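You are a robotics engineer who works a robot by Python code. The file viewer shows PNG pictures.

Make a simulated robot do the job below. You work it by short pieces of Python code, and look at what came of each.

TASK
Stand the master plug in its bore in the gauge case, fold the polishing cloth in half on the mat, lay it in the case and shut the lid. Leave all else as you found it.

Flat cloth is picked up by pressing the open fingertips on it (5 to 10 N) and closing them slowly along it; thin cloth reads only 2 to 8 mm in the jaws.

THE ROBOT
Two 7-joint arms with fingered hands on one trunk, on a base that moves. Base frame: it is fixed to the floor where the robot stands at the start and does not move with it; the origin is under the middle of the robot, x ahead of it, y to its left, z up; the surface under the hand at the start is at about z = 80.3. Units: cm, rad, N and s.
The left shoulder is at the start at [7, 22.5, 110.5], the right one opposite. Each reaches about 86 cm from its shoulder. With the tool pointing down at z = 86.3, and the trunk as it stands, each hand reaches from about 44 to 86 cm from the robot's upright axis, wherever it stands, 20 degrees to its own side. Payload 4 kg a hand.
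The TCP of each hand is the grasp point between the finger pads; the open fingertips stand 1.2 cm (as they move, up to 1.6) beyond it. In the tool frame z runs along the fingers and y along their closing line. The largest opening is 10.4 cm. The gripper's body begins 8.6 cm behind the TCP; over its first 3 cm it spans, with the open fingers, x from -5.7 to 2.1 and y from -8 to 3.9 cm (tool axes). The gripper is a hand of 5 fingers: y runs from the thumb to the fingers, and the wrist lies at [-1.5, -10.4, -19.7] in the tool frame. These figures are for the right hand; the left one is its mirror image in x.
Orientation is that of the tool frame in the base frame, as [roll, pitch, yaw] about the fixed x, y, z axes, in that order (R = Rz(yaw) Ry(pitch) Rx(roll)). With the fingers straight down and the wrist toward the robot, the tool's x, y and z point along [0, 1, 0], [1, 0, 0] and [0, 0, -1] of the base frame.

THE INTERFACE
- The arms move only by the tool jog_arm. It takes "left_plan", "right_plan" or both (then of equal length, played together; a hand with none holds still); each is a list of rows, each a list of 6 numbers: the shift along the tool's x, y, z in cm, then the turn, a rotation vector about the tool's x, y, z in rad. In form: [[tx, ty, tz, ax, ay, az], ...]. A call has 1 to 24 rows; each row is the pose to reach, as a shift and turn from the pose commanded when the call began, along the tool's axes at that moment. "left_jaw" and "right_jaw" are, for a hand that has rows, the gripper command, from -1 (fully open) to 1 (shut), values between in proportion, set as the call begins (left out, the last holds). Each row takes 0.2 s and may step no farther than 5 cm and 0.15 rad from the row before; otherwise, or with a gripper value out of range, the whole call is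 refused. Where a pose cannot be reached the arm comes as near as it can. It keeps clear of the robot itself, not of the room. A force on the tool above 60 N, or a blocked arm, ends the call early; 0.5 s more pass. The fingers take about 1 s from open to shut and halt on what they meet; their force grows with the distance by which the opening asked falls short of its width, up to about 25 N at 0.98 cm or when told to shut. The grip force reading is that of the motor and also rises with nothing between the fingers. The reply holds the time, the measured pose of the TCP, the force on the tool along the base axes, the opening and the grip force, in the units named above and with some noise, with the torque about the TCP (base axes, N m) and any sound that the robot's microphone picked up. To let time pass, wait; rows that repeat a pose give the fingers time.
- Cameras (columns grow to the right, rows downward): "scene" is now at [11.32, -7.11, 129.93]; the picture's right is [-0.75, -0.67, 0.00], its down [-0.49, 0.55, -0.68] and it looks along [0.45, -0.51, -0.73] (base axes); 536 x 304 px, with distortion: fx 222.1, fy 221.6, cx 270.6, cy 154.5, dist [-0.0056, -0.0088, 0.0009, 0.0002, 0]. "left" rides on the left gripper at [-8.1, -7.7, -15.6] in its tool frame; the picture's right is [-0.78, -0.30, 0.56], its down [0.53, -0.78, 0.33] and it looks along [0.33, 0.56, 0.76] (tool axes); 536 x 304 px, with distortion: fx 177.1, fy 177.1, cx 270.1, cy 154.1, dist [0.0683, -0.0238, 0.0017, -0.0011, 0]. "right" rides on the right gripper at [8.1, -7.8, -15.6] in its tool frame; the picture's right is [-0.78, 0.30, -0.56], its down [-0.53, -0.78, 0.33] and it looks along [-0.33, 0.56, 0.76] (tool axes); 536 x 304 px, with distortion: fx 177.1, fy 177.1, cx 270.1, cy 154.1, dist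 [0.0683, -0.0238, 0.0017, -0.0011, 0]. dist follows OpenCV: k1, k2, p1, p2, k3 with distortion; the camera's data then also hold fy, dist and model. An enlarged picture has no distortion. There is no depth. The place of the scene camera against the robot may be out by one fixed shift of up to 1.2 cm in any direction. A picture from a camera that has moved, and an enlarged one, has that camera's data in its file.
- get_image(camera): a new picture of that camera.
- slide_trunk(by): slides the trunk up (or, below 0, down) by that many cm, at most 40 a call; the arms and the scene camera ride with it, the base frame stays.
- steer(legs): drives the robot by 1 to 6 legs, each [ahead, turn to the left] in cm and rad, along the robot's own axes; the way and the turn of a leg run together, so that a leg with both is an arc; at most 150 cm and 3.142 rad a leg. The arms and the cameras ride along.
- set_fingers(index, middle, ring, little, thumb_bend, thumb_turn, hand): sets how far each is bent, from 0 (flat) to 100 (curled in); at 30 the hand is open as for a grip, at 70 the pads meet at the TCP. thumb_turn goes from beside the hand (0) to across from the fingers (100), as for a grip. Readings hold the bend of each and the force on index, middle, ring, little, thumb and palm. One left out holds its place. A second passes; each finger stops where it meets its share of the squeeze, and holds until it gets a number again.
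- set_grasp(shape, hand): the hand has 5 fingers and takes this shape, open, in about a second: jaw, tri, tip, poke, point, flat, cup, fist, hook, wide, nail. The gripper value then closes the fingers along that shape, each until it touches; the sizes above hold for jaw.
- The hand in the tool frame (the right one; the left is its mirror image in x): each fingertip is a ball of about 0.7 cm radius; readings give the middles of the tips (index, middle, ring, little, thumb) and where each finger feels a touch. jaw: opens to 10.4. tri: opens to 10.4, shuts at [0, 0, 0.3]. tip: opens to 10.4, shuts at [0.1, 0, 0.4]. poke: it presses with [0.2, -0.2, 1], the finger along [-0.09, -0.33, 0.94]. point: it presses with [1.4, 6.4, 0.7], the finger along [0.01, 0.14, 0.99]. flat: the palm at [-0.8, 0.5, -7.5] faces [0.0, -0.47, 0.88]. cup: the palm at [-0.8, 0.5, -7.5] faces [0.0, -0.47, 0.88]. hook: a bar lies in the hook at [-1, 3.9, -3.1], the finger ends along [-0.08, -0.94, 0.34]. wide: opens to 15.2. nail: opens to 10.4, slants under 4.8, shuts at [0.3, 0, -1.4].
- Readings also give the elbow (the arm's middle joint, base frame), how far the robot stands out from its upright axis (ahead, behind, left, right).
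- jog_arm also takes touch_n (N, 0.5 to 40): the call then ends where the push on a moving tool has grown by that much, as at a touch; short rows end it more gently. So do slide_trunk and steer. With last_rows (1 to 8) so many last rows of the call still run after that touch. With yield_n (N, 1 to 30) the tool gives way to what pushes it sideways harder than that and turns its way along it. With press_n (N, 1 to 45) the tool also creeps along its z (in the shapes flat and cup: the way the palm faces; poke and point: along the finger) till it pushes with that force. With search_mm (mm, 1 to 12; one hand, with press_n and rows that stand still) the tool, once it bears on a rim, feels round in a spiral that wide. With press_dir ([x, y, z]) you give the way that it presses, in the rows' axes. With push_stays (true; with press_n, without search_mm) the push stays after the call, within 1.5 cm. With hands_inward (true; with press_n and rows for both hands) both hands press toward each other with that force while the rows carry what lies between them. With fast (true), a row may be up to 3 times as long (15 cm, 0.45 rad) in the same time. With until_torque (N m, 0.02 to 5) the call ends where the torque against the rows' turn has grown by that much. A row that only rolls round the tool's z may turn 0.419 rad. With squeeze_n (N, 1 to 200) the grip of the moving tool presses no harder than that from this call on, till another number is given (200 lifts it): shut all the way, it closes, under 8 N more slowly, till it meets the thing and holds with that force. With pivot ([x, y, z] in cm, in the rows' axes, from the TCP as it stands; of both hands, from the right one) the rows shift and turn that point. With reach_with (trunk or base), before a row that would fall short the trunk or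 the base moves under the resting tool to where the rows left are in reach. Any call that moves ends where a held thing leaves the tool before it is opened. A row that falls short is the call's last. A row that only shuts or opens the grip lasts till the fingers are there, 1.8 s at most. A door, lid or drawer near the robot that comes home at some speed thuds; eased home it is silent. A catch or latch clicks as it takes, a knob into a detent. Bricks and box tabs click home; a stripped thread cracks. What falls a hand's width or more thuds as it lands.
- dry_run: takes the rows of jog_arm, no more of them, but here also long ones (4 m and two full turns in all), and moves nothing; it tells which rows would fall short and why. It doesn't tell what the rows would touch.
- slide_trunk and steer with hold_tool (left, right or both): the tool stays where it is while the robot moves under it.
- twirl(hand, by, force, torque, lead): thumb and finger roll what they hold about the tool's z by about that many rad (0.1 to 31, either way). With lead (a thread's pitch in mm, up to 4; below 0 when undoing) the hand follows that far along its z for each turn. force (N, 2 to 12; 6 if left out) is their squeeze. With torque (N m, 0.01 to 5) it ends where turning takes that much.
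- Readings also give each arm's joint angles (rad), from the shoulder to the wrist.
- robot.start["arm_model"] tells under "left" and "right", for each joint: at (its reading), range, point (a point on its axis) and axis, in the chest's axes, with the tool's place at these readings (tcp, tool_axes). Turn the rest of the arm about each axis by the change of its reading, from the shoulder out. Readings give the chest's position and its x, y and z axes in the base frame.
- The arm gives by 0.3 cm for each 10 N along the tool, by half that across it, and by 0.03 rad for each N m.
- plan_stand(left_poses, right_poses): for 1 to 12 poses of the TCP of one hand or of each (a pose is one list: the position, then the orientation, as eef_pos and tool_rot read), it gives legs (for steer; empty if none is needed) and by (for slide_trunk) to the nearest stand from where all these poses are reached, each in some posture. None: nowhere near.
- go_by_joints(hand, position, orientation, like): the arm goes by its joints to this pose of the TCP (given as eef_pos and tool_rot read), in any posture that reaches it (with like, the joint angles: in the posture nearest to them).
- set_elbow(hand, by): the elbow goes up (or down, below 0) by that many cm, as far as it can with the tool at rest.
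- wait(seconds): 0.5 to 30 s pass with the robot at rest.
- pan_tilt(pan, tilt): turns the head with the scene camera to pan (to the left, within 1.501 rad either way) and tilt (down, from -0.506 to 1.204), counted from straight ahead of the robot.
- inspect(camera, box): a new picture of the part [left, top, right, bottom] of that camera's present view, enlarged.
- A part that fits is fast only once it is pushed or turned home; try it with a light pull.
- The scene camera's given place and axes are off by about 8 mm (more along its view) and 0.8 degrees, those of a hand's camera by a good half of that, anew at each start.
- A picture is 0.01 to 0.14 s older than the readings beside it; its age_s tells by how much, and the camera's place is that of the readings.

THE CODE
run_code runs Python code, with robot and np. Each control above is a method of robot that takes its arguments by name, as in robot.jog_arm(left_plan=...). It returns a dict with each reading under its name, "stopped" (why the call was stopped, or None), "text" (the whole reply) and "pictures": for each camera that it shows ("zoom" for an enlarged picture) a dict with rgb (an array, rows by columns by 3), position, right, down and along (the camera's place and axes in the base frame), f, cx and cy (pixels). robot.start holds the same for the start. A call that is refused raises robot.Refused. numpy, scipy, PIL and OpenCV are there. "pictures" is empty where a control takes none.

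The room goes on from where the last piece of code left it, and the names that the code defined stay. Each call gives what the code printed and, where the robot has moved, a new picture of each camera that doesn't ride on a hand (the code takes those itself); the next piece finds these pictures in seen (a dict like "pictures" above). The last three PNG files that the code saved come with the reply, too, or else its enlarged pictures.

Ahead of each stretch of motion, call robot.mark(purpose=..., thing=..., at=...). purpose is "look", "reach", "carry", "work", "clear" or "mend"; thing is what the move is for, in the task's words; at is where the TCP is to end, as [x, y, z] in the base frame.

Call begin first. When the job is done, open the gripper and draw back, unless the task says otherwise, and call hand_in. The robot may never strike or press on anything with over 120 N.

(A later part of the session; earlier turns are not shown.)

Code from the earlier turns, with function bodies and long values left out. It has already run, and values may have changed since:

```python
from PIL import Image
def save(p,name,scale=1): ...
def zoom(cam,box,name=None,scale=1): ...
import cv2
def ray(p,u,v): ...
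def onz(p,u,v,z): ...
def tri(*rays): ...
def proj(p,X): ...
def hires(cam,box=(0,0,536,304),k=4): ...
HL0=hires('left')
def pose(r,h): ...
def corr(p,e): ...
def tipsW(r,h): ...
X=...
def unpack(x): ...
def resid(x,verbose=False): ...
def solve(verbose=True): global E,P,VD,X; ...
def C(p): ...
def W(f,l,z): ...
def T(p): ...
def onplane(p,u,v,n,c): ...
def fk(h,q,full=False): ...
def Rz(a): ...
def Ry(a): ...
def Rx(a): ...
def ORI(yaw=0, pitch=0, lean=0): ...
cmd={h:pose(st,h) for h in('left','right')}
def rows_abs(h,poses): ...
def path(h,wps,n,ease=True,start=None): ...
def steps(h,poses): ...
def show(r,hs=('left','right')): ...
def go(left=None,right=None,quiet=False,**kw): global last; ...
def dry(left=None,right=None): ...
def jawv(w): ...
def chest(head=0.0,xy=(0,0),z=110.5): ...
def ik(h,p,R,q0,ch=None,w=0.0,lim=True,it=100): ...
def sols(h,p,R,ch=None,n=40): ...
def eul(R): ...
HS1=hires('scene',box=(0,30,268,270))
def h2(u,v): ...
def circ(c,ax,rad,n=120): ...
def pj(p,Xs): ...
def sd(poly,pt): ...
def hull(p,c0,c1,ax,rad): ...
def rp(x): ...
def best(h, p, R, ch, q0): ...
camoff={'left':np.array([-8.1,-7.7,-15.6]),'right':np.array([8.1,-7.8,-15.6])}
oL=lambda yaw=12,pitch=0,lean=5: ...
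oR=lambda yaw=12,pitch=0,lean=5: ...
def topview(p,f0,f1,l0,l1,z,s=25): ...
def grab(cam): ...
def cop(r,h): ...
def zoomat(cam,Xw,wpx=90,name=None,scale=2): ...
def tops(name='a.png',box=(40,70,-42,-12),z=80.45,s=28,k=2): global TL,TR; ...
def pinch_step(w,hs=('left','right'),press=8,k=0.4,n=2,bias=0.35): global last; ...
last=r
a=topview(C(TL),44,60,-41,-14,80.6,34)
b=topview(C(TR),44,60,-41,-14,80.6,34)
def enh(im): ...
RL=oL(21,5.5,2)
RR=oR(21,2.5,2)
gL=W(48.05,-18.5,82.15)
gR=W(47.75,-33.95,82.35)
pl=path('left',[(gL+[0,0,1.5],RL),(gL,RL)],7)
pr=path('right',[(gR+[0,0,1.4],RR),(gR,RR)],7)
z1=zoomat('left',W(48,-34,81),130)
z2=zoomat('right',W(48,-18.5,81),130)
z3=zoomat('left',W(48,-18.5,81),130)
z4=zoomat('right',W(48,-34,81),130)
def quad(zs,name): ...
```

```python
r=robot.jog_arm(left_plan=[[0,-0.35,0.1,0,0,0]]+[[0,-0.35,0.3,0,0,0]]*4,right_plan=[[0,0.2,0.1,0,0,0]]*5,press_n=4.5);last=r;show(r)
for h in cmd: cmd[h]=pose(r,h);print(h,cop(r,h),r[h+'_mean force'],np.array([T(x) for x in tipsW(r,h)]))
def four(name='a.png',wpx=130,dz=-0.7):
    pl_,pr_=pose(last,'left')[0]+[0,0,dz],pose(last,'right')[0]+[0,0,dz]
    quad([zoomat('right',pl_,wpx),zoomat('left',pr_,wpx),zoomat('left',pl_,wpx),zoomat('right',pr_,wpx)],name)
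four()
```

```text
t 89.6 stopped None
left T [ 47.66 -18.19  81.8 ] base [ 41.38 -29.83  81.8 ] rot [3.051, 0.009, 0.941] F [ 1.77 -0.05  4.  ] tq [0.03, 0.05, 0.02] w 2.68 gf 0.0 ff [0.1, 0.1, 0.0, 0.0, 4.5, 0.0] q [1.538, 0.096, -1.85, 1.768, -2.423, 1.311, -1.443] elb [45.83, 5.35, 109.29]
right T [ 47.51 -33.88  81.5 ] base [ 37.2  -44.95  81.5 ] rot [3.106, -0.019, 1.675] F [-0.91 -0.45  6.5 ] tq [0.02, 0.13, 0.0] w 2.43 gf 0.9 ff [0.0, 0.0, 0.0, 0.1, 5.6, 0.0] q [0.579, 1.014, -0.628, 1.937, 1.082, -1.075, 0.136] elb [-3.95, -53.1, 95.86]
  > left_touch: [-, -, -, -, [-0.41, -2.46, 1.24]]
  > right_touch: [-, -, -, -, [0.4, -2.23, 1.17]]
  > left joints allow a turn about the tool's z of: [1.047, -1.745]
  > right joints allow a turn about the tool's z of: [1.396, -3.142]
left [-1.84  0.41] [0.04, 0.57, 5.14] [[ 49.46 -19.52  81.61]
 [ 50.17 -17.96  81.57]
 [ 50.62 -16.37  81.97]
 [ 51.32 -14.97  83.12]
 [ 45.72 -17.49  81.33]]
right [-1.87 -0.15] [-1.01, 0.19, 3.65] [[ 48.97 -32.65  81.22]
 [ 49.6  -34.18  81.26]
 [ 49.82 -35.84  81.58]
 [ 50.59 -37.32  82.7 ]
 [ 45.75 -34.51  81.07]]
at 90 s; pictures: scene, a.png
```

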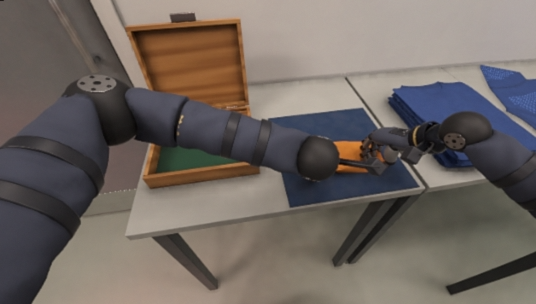

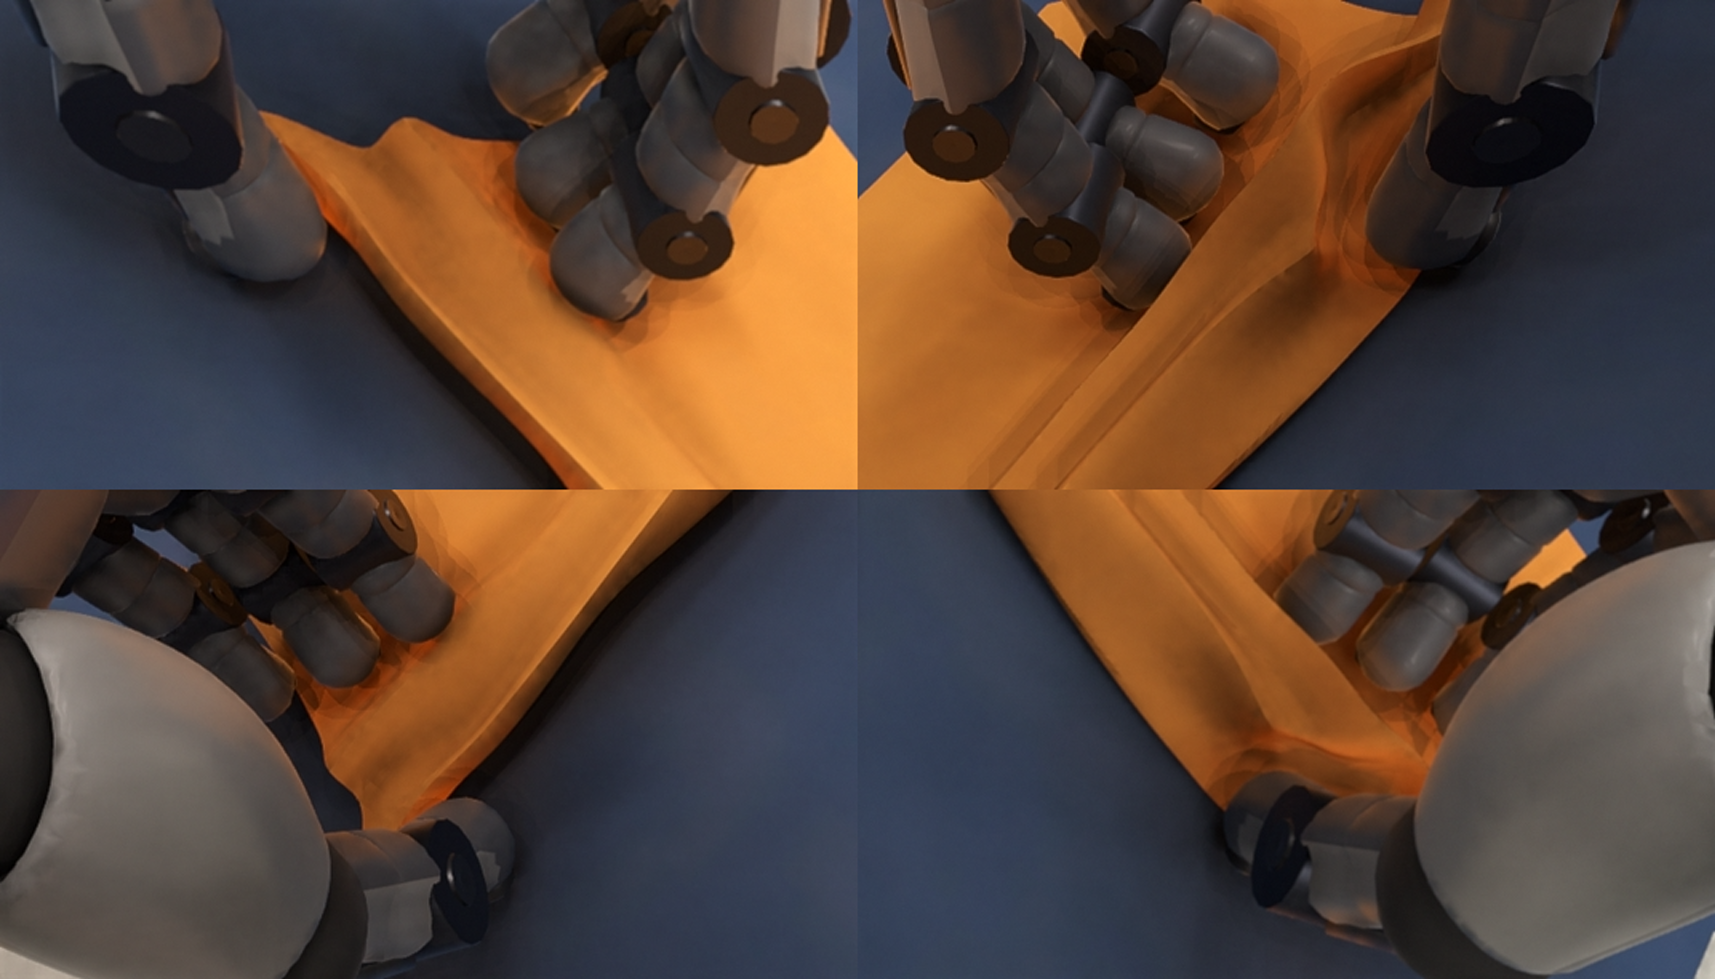

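```python
robot.mark(purpose='work',thing='polishing cloth',at=[float(a) for a in cmd['right'][0]])
r=robot.jog_arm(left_plan=[[0,0.15,0,float(np.radians(3.0)),0,0]]*6,right_plan=[[0]*6]*6,press_n=4.5,right_jaw=1);last=r;show(r)
for h in cmd: cmd[h]=pose(r,h);print(h,cop(r,h),r[h+'_fingertips'])
four('a.png')
```

```text
t 91.3 stopped None
left T [ 47.69 -18.27  81.74] base [ 41.39 -29.92  81.74] rot [3.101, 0.001, 0.943] F [ 0.73 -0.43  3.6 ] tq [0.04, 0.11, 0.02] w 3.01 gf 0.1 ff [0.0, 0.1, 0.0, 0.0, 3.5, 0.1] q [1.541, 0.091, -1.836, 1.731, -2.356, 1.297, -1.491] elb [46.12, 4.89, 108.95]
right T [ 47.62 -34.07  81.48] base [ 37.26 -45.17  81.48] rot [3.105, -0.023, 1.674] F [-0.42 -1.15  6.1 ] tq [0.0, -0.02, 0.0] w 0.61 gf 24.7 ff [0.0, 0.1, 0.0, 0.0, 0.0, 0.0] q [0.579, 1.012, -0.628, 1.932, 1.084, -1.075, 0.134] elb [-3.83, -53.01, 95.95]
  > left_touch: [-, -, -, -, [-0.3, -2.54, 1.17]]
  > left joints allow a turn about the tool's z of: [1.047, -1.571]
  > right joints allow a turn about the tool's z of: [1.396, -3.142]
left [-3.44  0.41] [[-0.59, 2.14, 0.39], [1.11, 2.17, 0.28], [2.76, 2.11, 0.0], [4.31, 2.37, -1.15], [-0.02, -2.31, 0.27]]
right [0.39 0.27] [[0.84, 1.02, 0.31], [-1.15, 0.74, 0.16], [-2.79, 0.52, 0.0], [-4.19, 0.67, -1.18], [0.14, -0.2, -0.16]]
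at 91 s; pictures: scene, a.png
```

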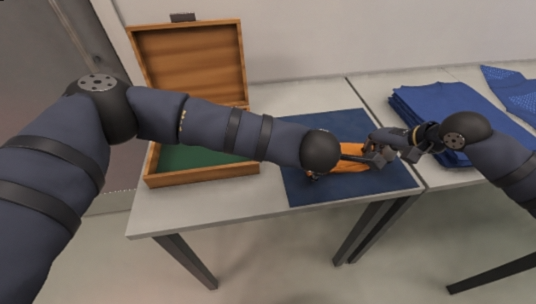

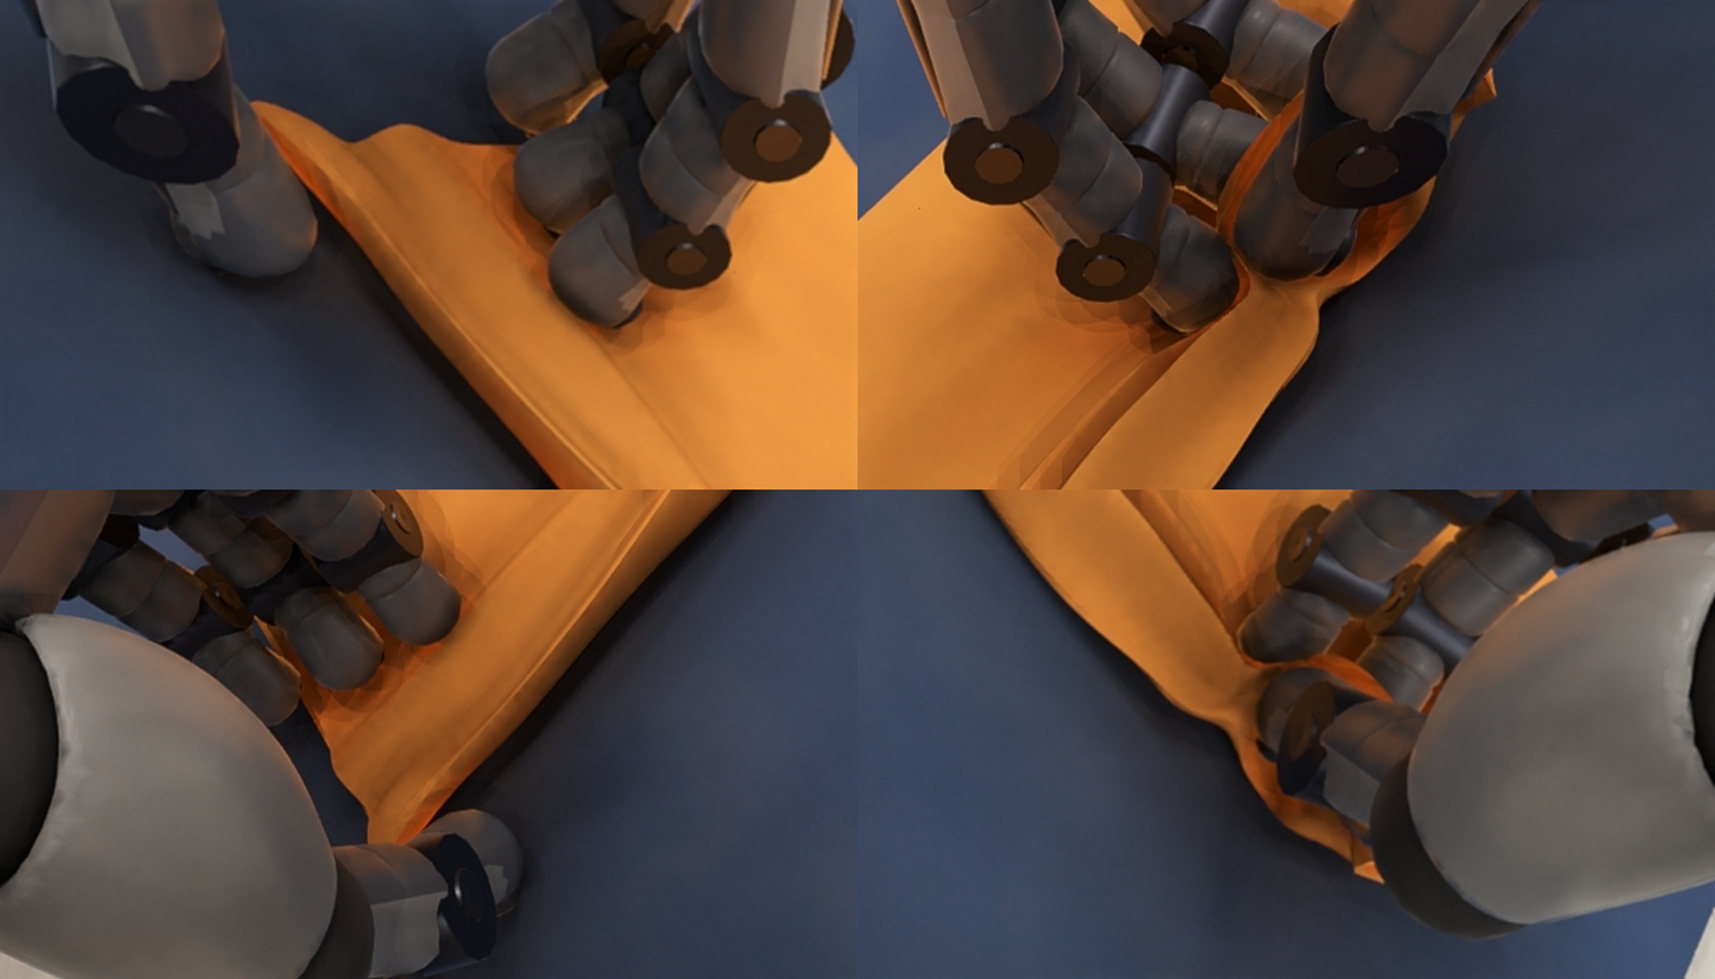

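```python
r=robot.jog_arm(left_plan=[[0,0.1,0,float(np.radians(1.5)),0,0]]*6,press_n=4.5,left_jaw=1);last=r;show(r)
for h in cmd: cmd[h]=pose(r,h);print(h,r[h+'_fingertips'])
four('a.png')
```

```text
t 93.0 stopped None
left T [ 47.83 -18.35  81.75] base [ 41.5  -30.03  81.75] rot [3.126, 0.003, 0.941] F [ 0.98 -0.98  4.9 ] tq [-0.07, 0.0, 0.0] w 0.01 gf 24.7 ff [0.0, 0.0, 0.0, 0.0, 0.1, 0.0] q [1.541, 0.089, -1.827, 1.714, -2.323, 1.285, -1.518] elb [46.15, 5.01, 109.1]
right T [ 47.49 -33.73  81.47] base [ 37.22 -44.8   81.47] rot [3.106, -0.027, 1.677] F [0.23 2.65 4.1 ] tq [0.04, -0.04, 0.01] w 0.14 gf 25.3 ff [0.0, 0.0, 0.0, 0.0, 0.0, 0.0] q [0.579, 1.012, -0.628, 1.936, 1.087, -1.075, 0.136] elb [-3.83, -53.01, 95.95]
  > left joints allow a turn about the tool's z of: [1.047, -1.571]
left [[-0.64, 0.36, 0.51], [1.04, 0.63, 0.38], [2.7, 0.01, 0.06], [4.27, 0.19, -1.17], [0.02, -1.01, 0.37]]
right [[1.04, 0.68, 0.35], [-1.11, 0.57, 0.27], [-2.67, 0.2, 0.02], [-4.24, 0.43, -1.23], [0.07, -0.02, -0.01]]
at 94 s; pictures: scene, a.png
```

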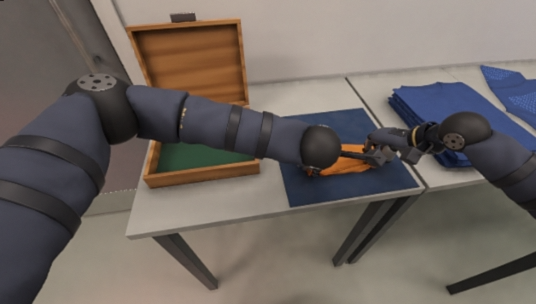

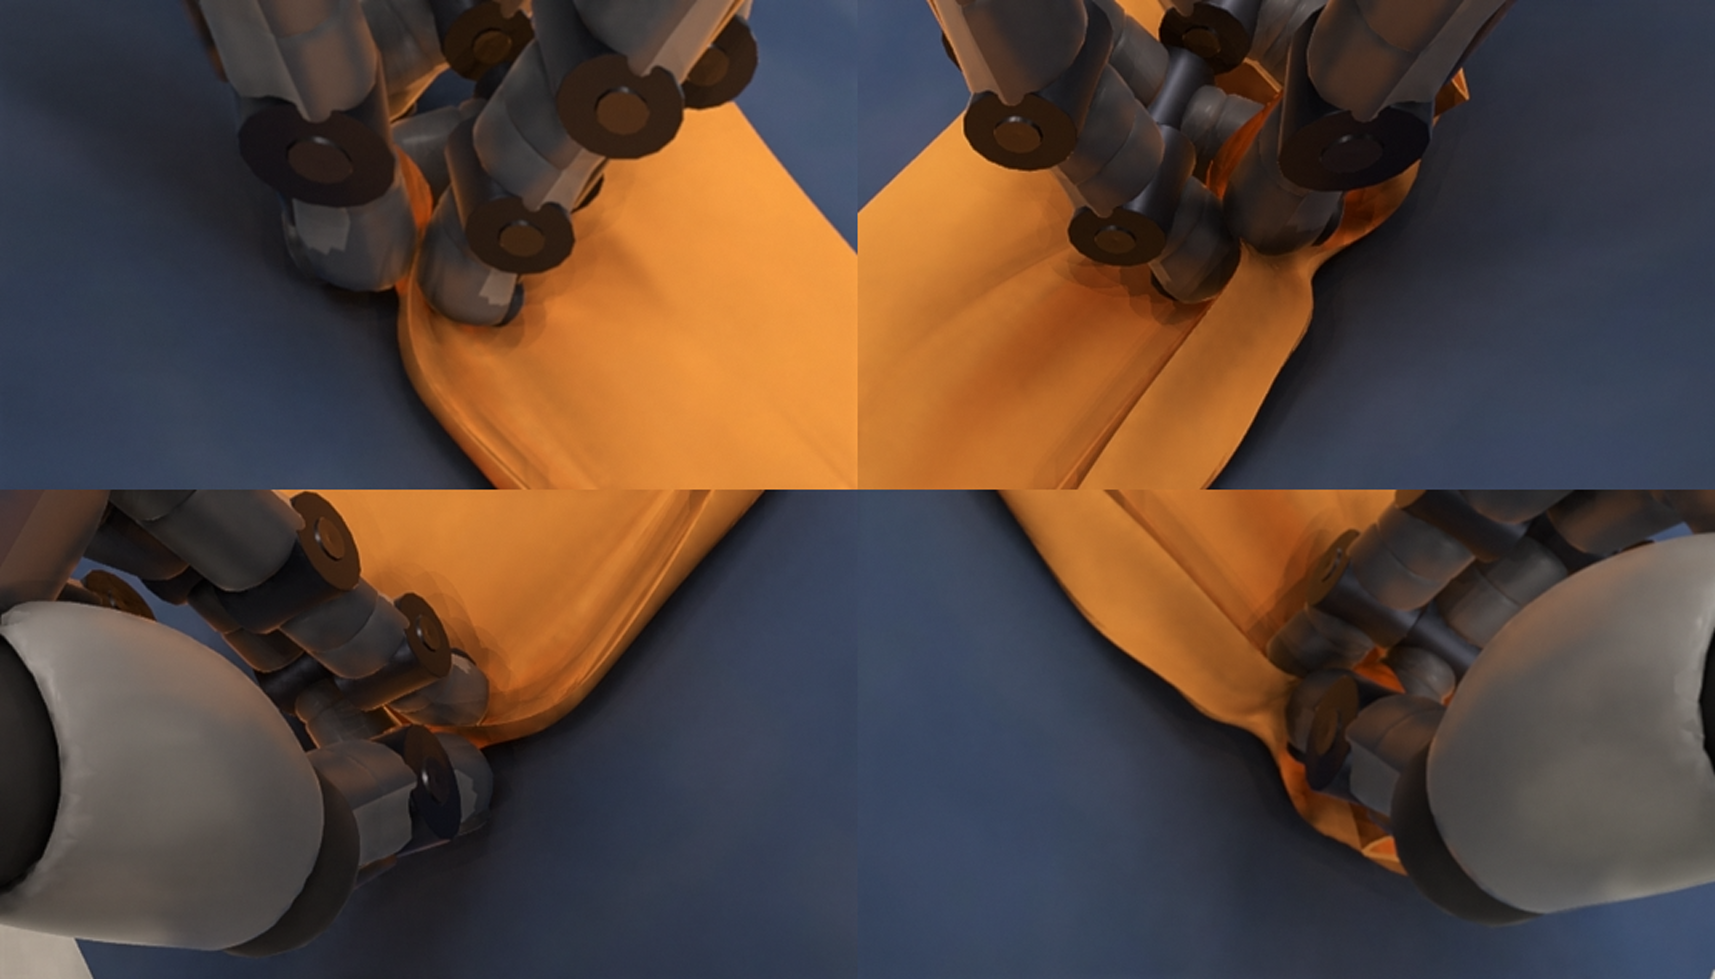

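```python
cl,cr=T(cmd['left'][0]),T(cmd['right'][0])
RL=oL(21,2,2);RR=oR(21,2,2)
wp=[(0.5,83.5),(3.5,88.0),(7.5,92.5),(8.5,94.0)]
pl=path('left',[(W(cl[0]+d,cl[1],z),RL) for d,z in wp],12);pr=path('right',[(W(cr[0]+d+0.2,cr[1]-0.1,z),RR) for d,z in wp],12)
robot.mark(purpose='carry',thing='polishing cloth',at=[float(a) for a in W(55,1.9,83)])
r=go(left=pl,right=pr)
z3=zoomat('scene',W(56,-27,88),150,'a.png')
z1=zoomat('left',W(56,-30,88),300,'b.png');z2=zoomat('right',W(56,-24,88),300,'c.png')
```

```text
t 96.4 stopped None
left T [ 56.38 -18.41  93.63] base [ 49.75 -32.29  93.63] rot [3.107, 0.019, 0.947] F [ 0.52 -0.38  0.  ] tq [-0.01, 0.0, -0.02] w 0.01 gf 24.6 ff [0.1, 0.0, 0.0, 0.0, 0.0, 0.0] q [1.716, 0.141, -1.677, 1.51, -2.066, 1.239, -1.843] elb [46.3, 6.57, 115.18]
right T [ 56.47 -33.83  93.74] base [ 45.88 -47.21  93.74] rot [3.113, -0.017, 1.676] F [0.48 0.54 0.1 ] tq [-0.02, 0.01, -0.02] w 0.0 gf 25.0 ff [0.0, 0.1, 0.1, 0.0, 0.0, 0.0] q [1.019, 0.778, -0.656, 1.641, 1.155, -1.395, 0.049] elb [7.27, -52.48, 98.95]
  > left joints allow a turn about the tool's z of: [0.698, -1.396]
  > right joints allow a turn about the tool's z of: [3.142, -1.745]
at 97 s; pictures: scene, a.png, b.png, c.png
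```

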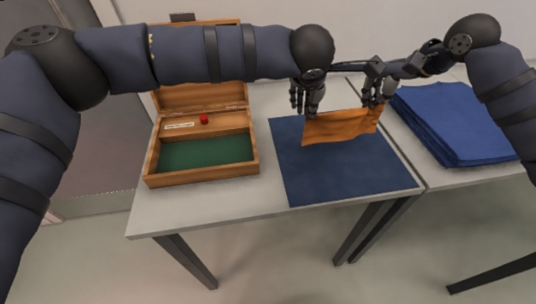

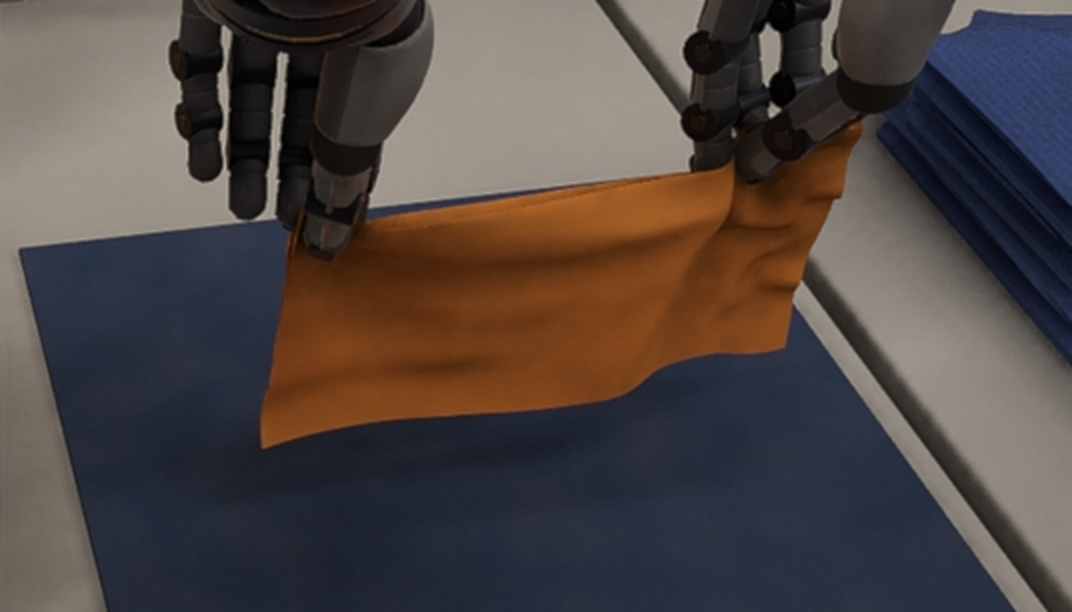

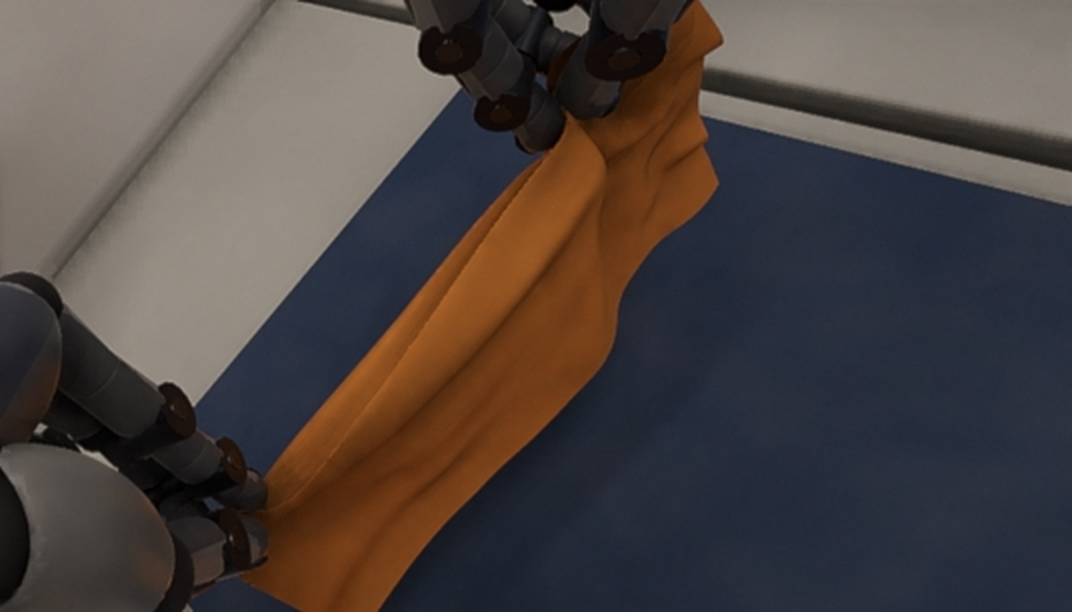

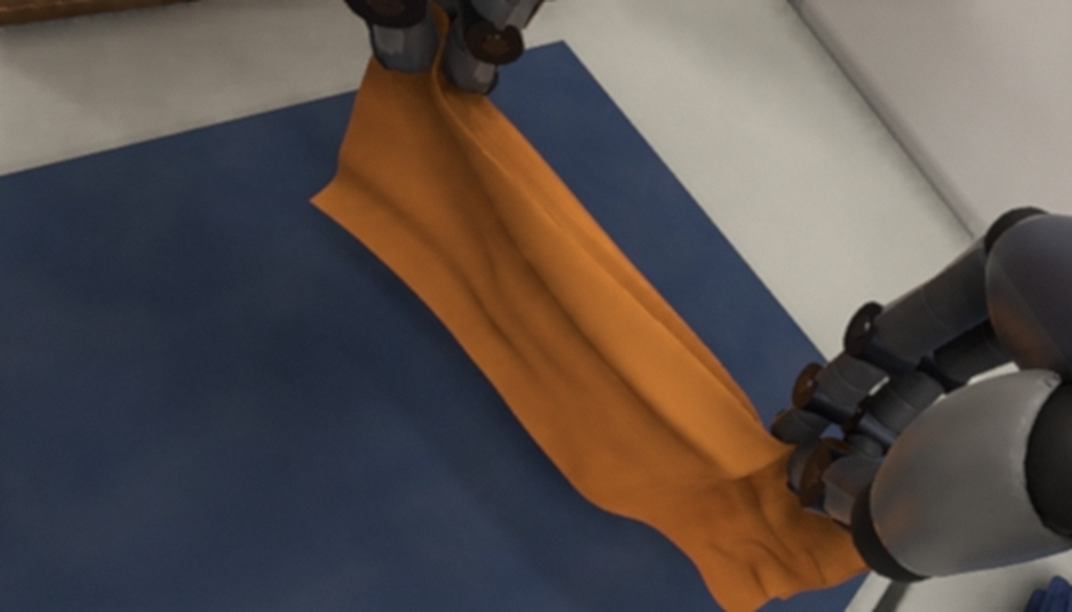

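```python
print('left corner',T(tri(ray(C(z3),*h2(263,449)),ray(C(z2),*h2(310,200)))[0]),'right corner',T(tri(ray(C(z3),*h2(785,348)),ray(C(z1),*h2(719,183)))[0]))
print('right top',T(tri(ray(C(z3),*h2(861,124)),ray(C(z1),*h2(700,0)))[0]))
pL=pose(last,'left')[0]
y1=zoomat('right',pL+W(-1.5,0,1.5),170);y2=zoomat('left',pL+W(-1.5,0,1.5),170)
Image.fromarray(cv2.resize(np.hstack([y1['rgb'],y2['rgb']]),None,fx=2,fy=2,interpolation=cv2.INTER_CUBIC)).save('a.png')
HS8=hires('scene',box=(130,0,280,200),k=5);save(HS8,'b.png')
```

```text
left corner [ 54.26 -16.3   84.36] right corner [ 55.73 -38.    84.55]
right top [ 53.98 -34.87  96.51]
at 97 s; pictures: b.png
```

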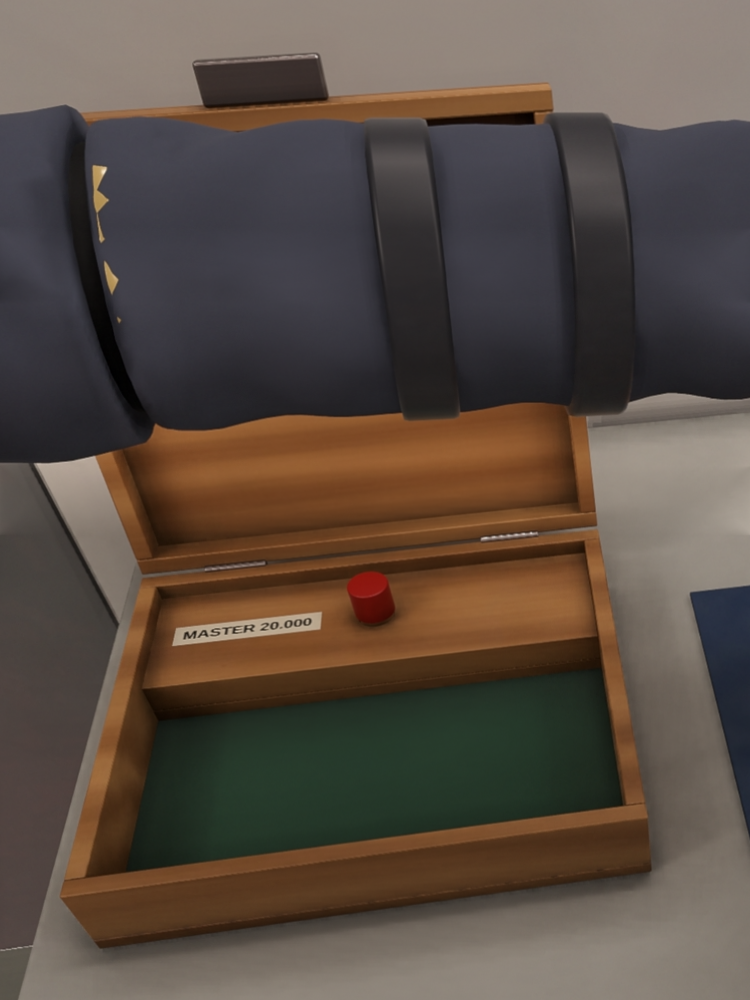

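View /workdir/runs/start0/a.png

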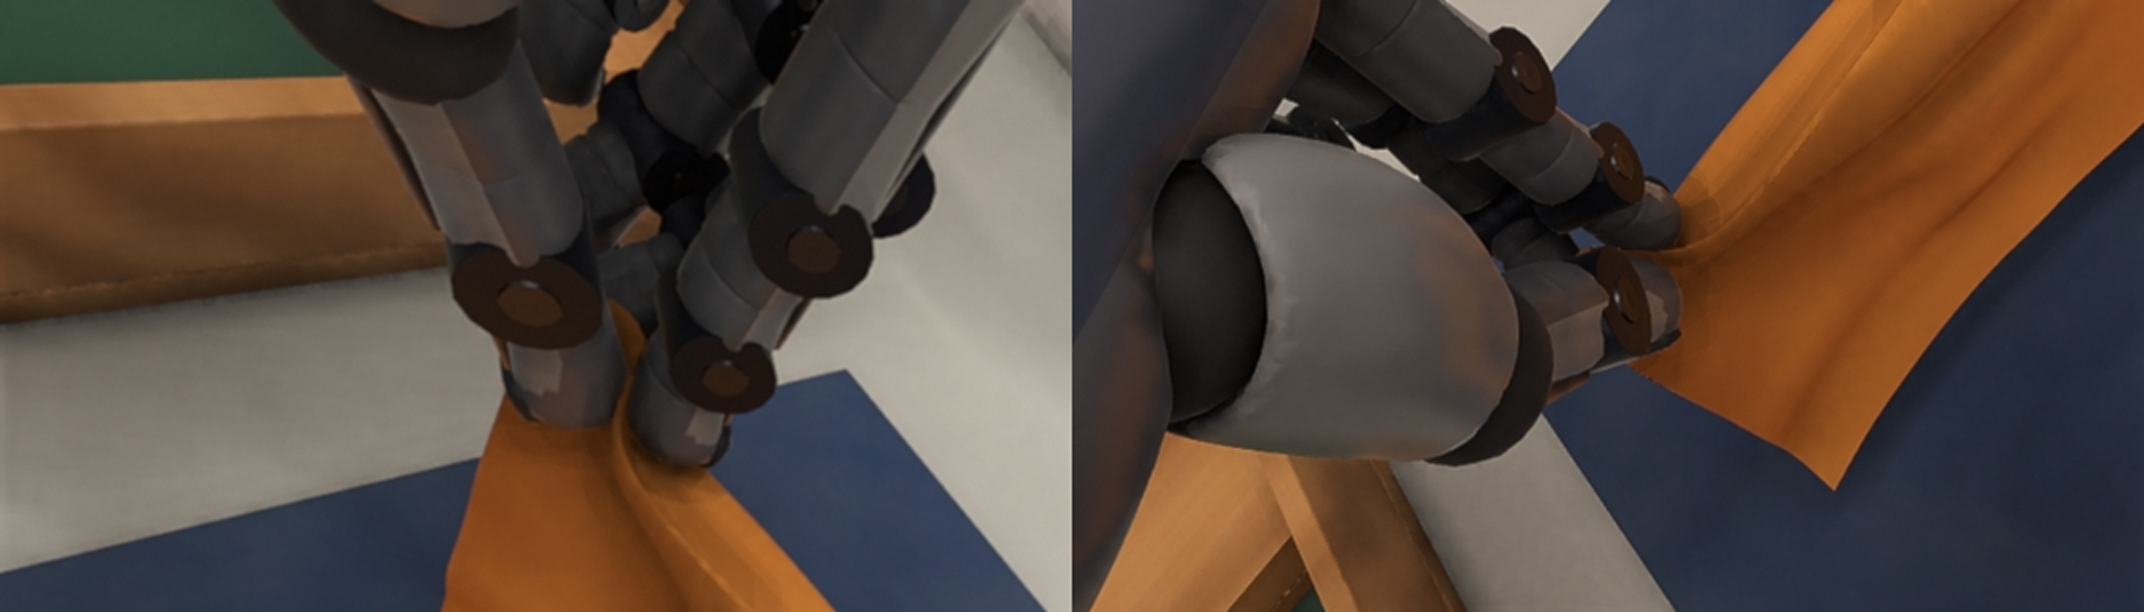

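```python
p,R=pose(last,'left')
for nm,a,b in(('thumb IP',(530,304),(1627-1072,298)),('index DIP',(726,378),(1622-1072,162)),('index PIP',(813,250),(1526-1072,72))):
    Xk,e=tri(ray(C(y1),*h2(*a)),ray(C(y2),*h2(*b)));print(nm,R.T@(Xk-p),e)
c=C(HS8)
for k,uv in dict(iBL=(158,587),iBR=(587,541),iFR=(622,806),iFL=(85,878)).items(): print(k,T(onz(c,*uv,P['zr'])),T(X[k]))
print('plug top',T(onz(c,368,583,85.95)))
```

```text
thumb IP [-1.21 -1.56 -2.12] [0.02, 0.02]
index DIP [-1.6   0.69 -1.56] [0.01, 0.01]
index PIP [-1.8   1.36 -3.96] [0.01, 0.01]
iBL [73.1  22.53 84.55] [73.43 22.56 84.55]
iBR [73.08 -3.52 84.55] [73.38 -3.42 84.55]
iFR [51.2  -3.11 84.55] [51.49 -3.38 84.55]
iFL [51.18 22.69 84.55] [51.54 22.61 84.55]
plug top [69.45  9.61 85.95]
at 97 s; pictures: none, as the robot has not moved
```

```python
for h in cmd: print(T(cmd[h][0]),T(pose(last,h)[0]))
cl,cr=T(cmd['left'][0]),T(cmd['right'][0]);sep=cl[1]-cr[1];df=cr[0]-cl[0];dz=cr[2]-cl[2]
wp=[(57.3,-14,96.3),(60.5,2,97.3),(65,14.5,96.3),(66.6,17.55,94.6)]
def both(wp,n,pitch,**kw):
    pit=pitch if hasattr(pitch,'__len__') else [pitch]*len(wp)
    pl=path('left',[(W(f,l,z),oL(21,p,2)) for (f,l,z),p in zip(wp,pit)],n,**kw)
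    pr=path('right',[(W(f+df,l-sep,z+dz),oR(21,p,2)) for (f,l,z),p in zip(wp,pit)],n,**kw)
    return pl,pr
pl,pr=both(wp,19,2)
print(sep,df,dz,steps('left',pl),[round(np.linalg.norm(a[0]-b[0]),2) for a,b in zip(pl,pr)]);d=dry(left=pl,right=pr)
if 'short' not in d['text']:
    r=go(left=pl,right=pr)
    z3=zoomat('scene',W(63,9.6,87),150,'a.png')
    z1=zoomat('left',W(65,6,87),330,'b.png');z2=zoomat('right',W(65,13,87),330,'c.png')
```

```text
[ 56.33 -18.35  94.  ] [ 56.38 -18.41  93.63]
[ 56.19 -33.83  94.  ] [ 56.47 -33.83  93.74]
15.473884739145184 -0.13906935496857642 0.0 (np.float64(2.803662158236897), np.float64(0.0)) [np.float64(15.47), np.float64(15.47), np.float64(15.47), np.float64(15.47), np.float64(15.47), np.float64(15.47), np.float64(15.47), np.float64(15.47), np.float64(15.47), np.float64(15.47), np.float64(15.47), np.float64(15.47), np.float64(15.47), np.float64(15.47), np.float64(15.47), np.float64(15.47), np.float64(15.47), np.float64(15.47), np.float64(15.47)]
every row is in reach
left fingertips at the last pose, as now bent (base frame): [[68.9, -1.0, 93.8], [69.7, 0.6, 94.0], [70.5, 2.0, 94.1], [71.6, 3.2, 95.4], [68.2, 0.2, 93.9]]
right fingertips at the last pose, as now bent (base frame): [[65.8, -14.2, 93.6], [65.6, -16.2, 93.6], [65.2, -17.9, 94.0], [65.5, -19.5, 95.1], [64.9, -15.2, 94.0]]
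t 101.5 stopped None
left T [66.54 17.48 94.4 ] base [68.8  -0.21 94.4 ] rot [3.114, 0.022, 0.944] F [-0.64 -1.1  -0.4 ] tq [0.04, 0.0, -0.03] w 0.01 gf 25.2 ff [0.0, 0.0, 0.1, 0.0, 0.0, 0.1] q [1.707, 1.002, -1.651, 1.642, -1.798, 0.991, -2.608] elb [44.31, 33.71, 112.6]
right T [66.7   1.85 94.08] base [ 64.93 -15.36  94.08] rot [3.113, -0.015, 1.676] F [-0.26  0.97 -0.4 ] tq [0.03, -0.01, 0.0] w 0.0 gf 24.9 ff [0.0, 0.0, 0.1, 0.0, 0.0, 0.0] q [1.388, -0.063, -1.117, 1.054, 0.871, -1.26, 0.485] elb [28.51, -33.26, 105.11]
  > left joints allow a turn about the tool's z of: [0.175, -2.618]
  > right joints allow a turn about the tool's z of: [0.873, -0.873]
at 102 s; pictures: scene, a.png, b.png, c.png
```

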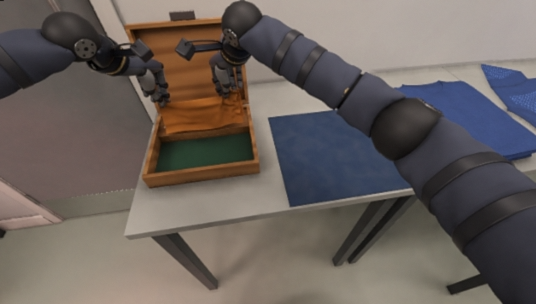

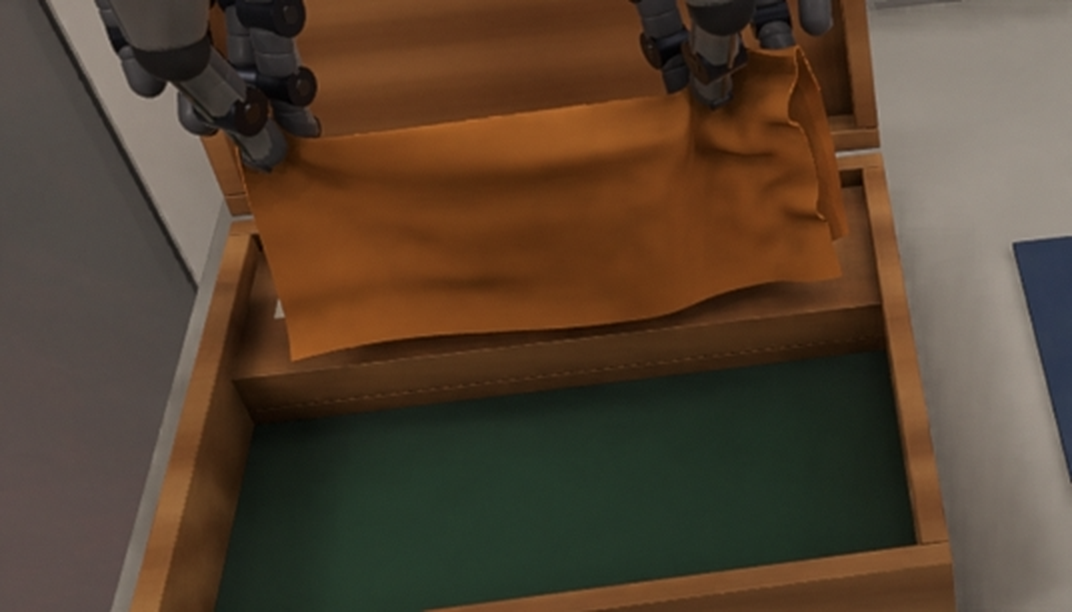

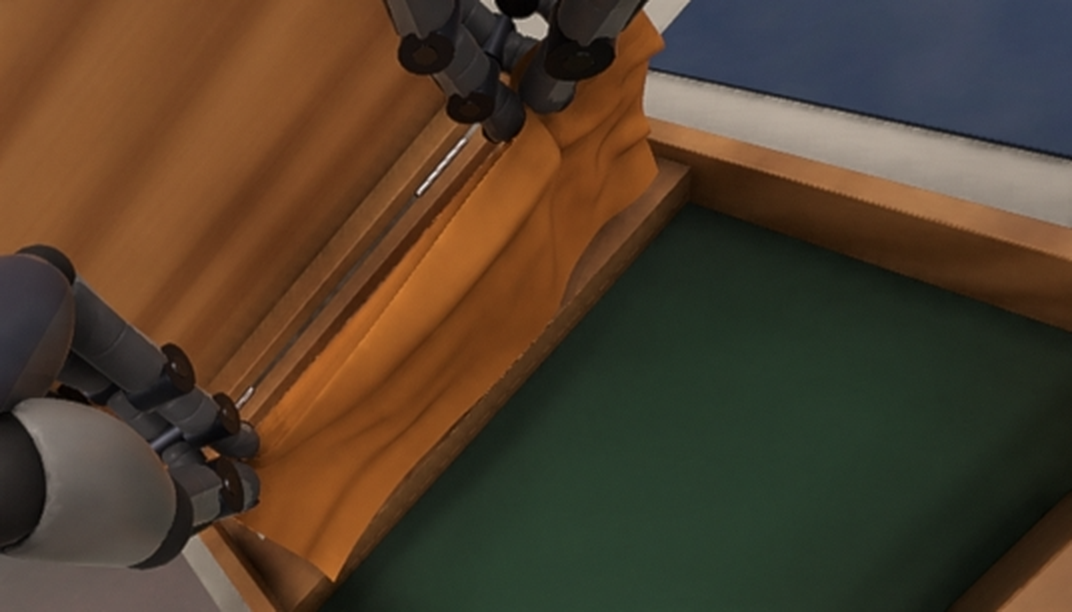

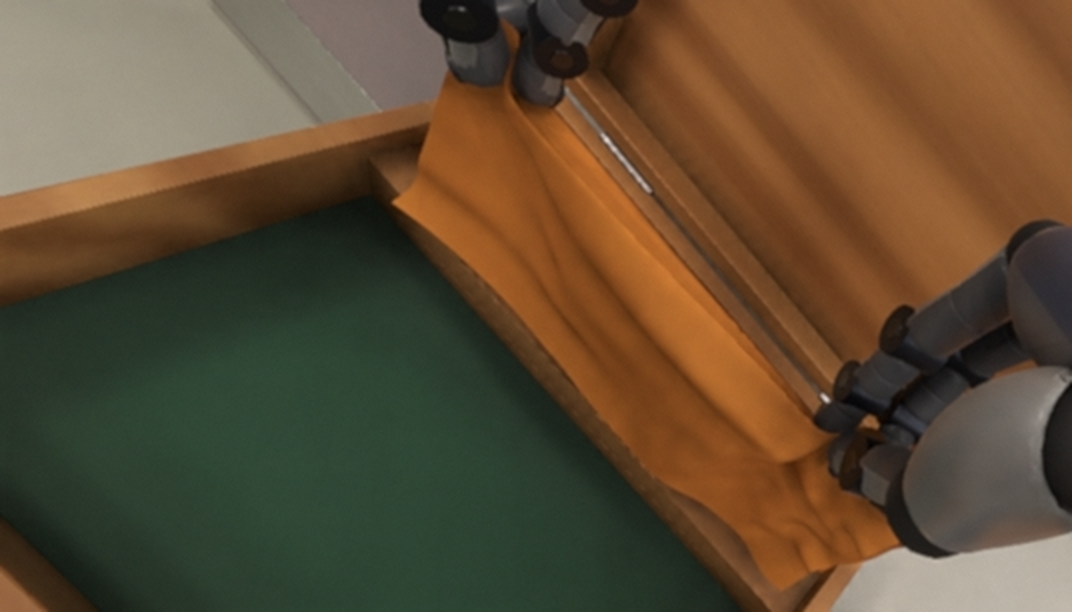

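```python
wp=[(68.0,17.7,93.8),(68.1,17.7,92.8),(66.8,17.7,92.3),(65,17.7,91.7),(63,17.7,89.9),(59.5,17.65,86.7),(56.6,17.6,84.1),(55.5,17.6,83.2)]
pl,pr=both(wp,22,[2,2,2,2,3,5,7,7])
print(steps('left',pl));d=dry(left=pl,right=pr)
if 'short' not in d['text']:
    r=go(left=pl,right=pr,touch_n=5)
    tops(box=(48,72,-7,26),z=81.4,s=26,k=3)
    z3=zoomat('scene',W(58,9.6,83),150,'b.png')
```

```text
(np.float64(1.155293231951706), np.float64(0.010645973024748602))
every row is in reach
left fingertips at the last pose, as now bent (base frame): [[58.2, 1.9, 82.5], [59.0, 3.5, 82.7], [59.8, 4.9, 82.9], [60.7, 6.2, 84.2], [57.5, 3.1, 82.4]]
right fingertips at the last pose, as now bent (base frame): [[54.9, -11.1, 82.7], [54.7, -13.0, 82.8], [54.3, -14.8, 83.2], [54.5, -16.3, 84.4], [54.0, -12.0, 83.1]]
t 110.3 stopped None
left T [55.44 17.53 82.99] base [58.08  2.69 82.99] rot [3.03, -0.01, 0.942] F [ 0.05  0.22 -0.3 ] tq [0.0, -0.02, 0.01] w 0.01 gf 25.3 ff [0.1, 0.1, 0.1, 0.1, 0.1, 0.1] q [1.454, 1.23, -1.744, 2.121, -2.409, 0.848, -2.121] elb [40.05, 39.85, 108.84]
right T [55.3   2.2  83.19] base [ 54.01 -12.09  83.19] rot [3.03, 0.002, 1.684] F [-0.29 -0.08  0.5 ] tq [-0.01, 0.01, 0.02] w 0.0 gf 25.5 ff [0.1, 0.0, 0.2, 0.0, 0.0, 0.0] q [1.255, 0.194, -1.477, 1.66, 0.639, -1.18, 1.012] elb [23.89, -40.3, 100.64]
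  > left joints allow a turn about the tool's z of: [0.349, -5.585]
  > right joints allow a turn about the tool's z of: [1.745, -2.269]
at 110 s; pictures: scene, a.png, b.png
```

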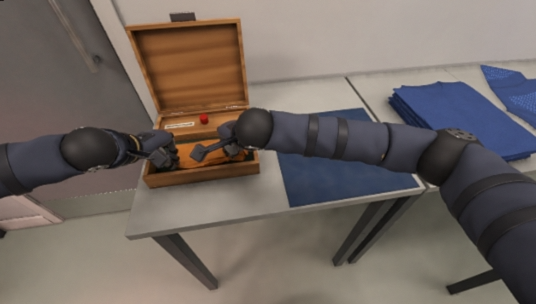

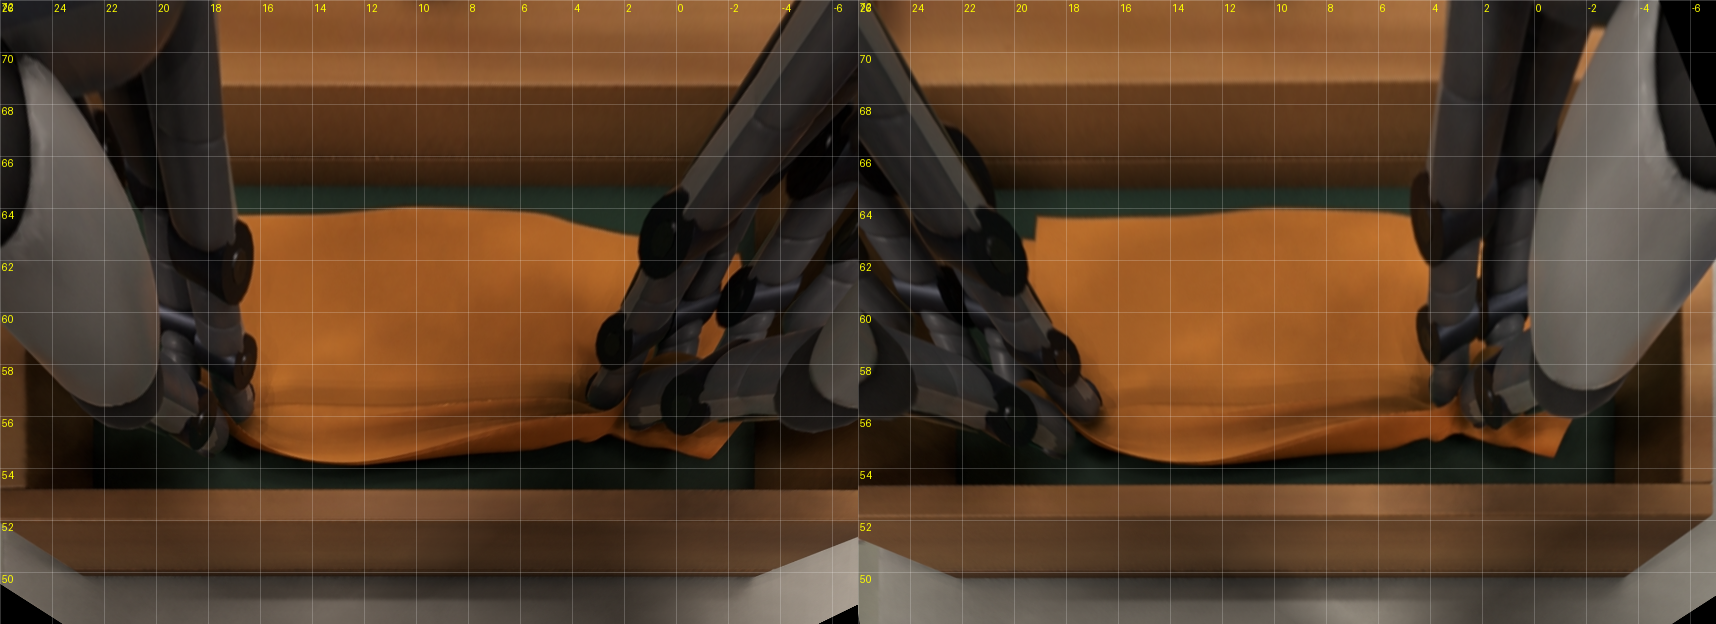

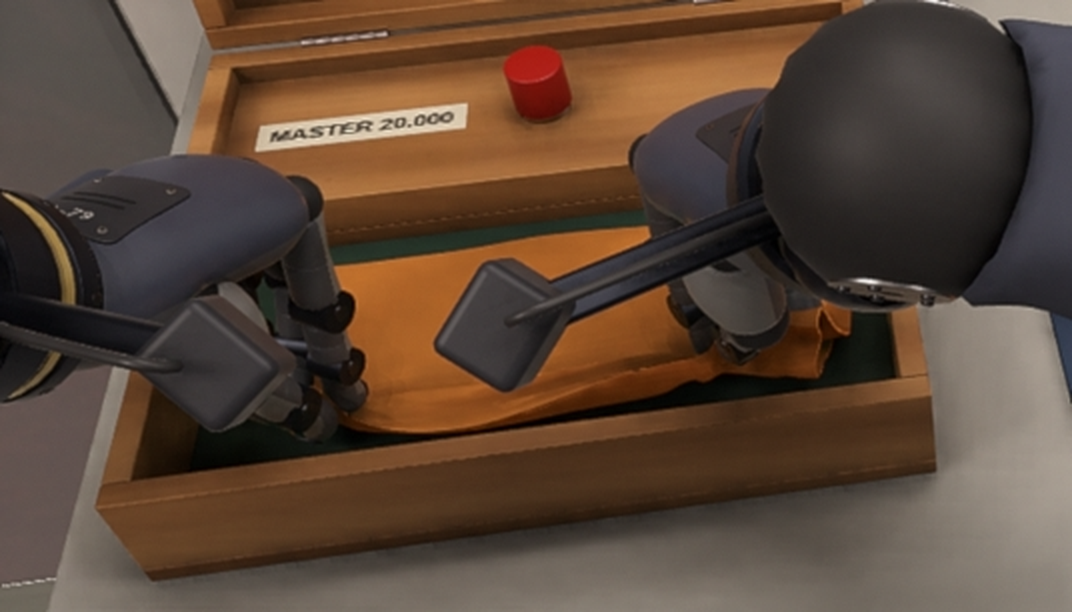

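```python
pl=[cmd['left']]*2+path('left',[(W(55.6,17.6,85.5),oL(21,7,2)),(W(55.0,18.5,92),oL(21,10,2))],8)
pr=[cmd['right']]*2+path('right',[(W(55.45,2.1,85.5),oR(21,7,2)),(W(54.0,-1.5,92),oR(21,7,2))],8)
robot.mark(purpose='clear',thing='polishing cloth',at=[float(a) for a in pr[-1][0]])
r=go(left=pl,right=pr,left_jaw=jawv(2.6),right_jaw=jawv(2.6))
tops(box=(48,72,-7,26),z=81.4,s=26,k=3)
z1=zoomat('left',W(58,9,81.5),240,'b.png');z2=zoomat('right',W(58,7,81.5),240,'c.png')
c1,c8,cl0=C(HS1),C(HS8),C(HL0)
print('tab TL',T(tri(ray(c1,91,70),ray(cl0,580,37))[0]),'BL',T(tri(ray(c1,117,108),ray(cl0,650,104))[0]),tri(ray(c1,117,108),ray(cl0,650,104))[1])
```

```text
t 113.4 stopped None
left T [55.06 18.55 91.76] base [57.98  3.77 91.76] rot [2.982, -0.027, 0.944] F [ 0.79 -1.03 -0.1 ] tq [-0.01, -0.03, 0.02] w 2.79 gf 0.1 ff [0.1, 0.0, 0.1, 0.0, 0.0, 0.0] q [1.602, 1.319, -1.635, 2.211, -2.199, 0.97, -2.257] elb [38.33, 42.12, 110.68]
right T [53.85 -1.45 91.97] base [ 51.67 -15.25  91.97] rot [3.03, 0.002, 1.685] F [-0.5  -0.86 -0.2 ] tq [0.0, 0.01, 0.01] w 2.8 gf 0.1 ff [0.0, 0.0, 0.0, 0.0, 0.0, 0.0] q [1.382, 0.304, -1.363, 1.815, 0.815, -1.306, 0.962] elb [22.66, -43.53, 104.97]
  > left joints allow a turn about the tool's z of: [0.349, -5.585]
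  > right joints allow a turn about the tool's z of: [2.443, -2.793]
tab TL [ 79.71  12.44 109.97] BL [ 79.76  12.62 108.11] [0.01, 0.01]
at 113 s; pictures: scene, a.png, b.png, c.png
```

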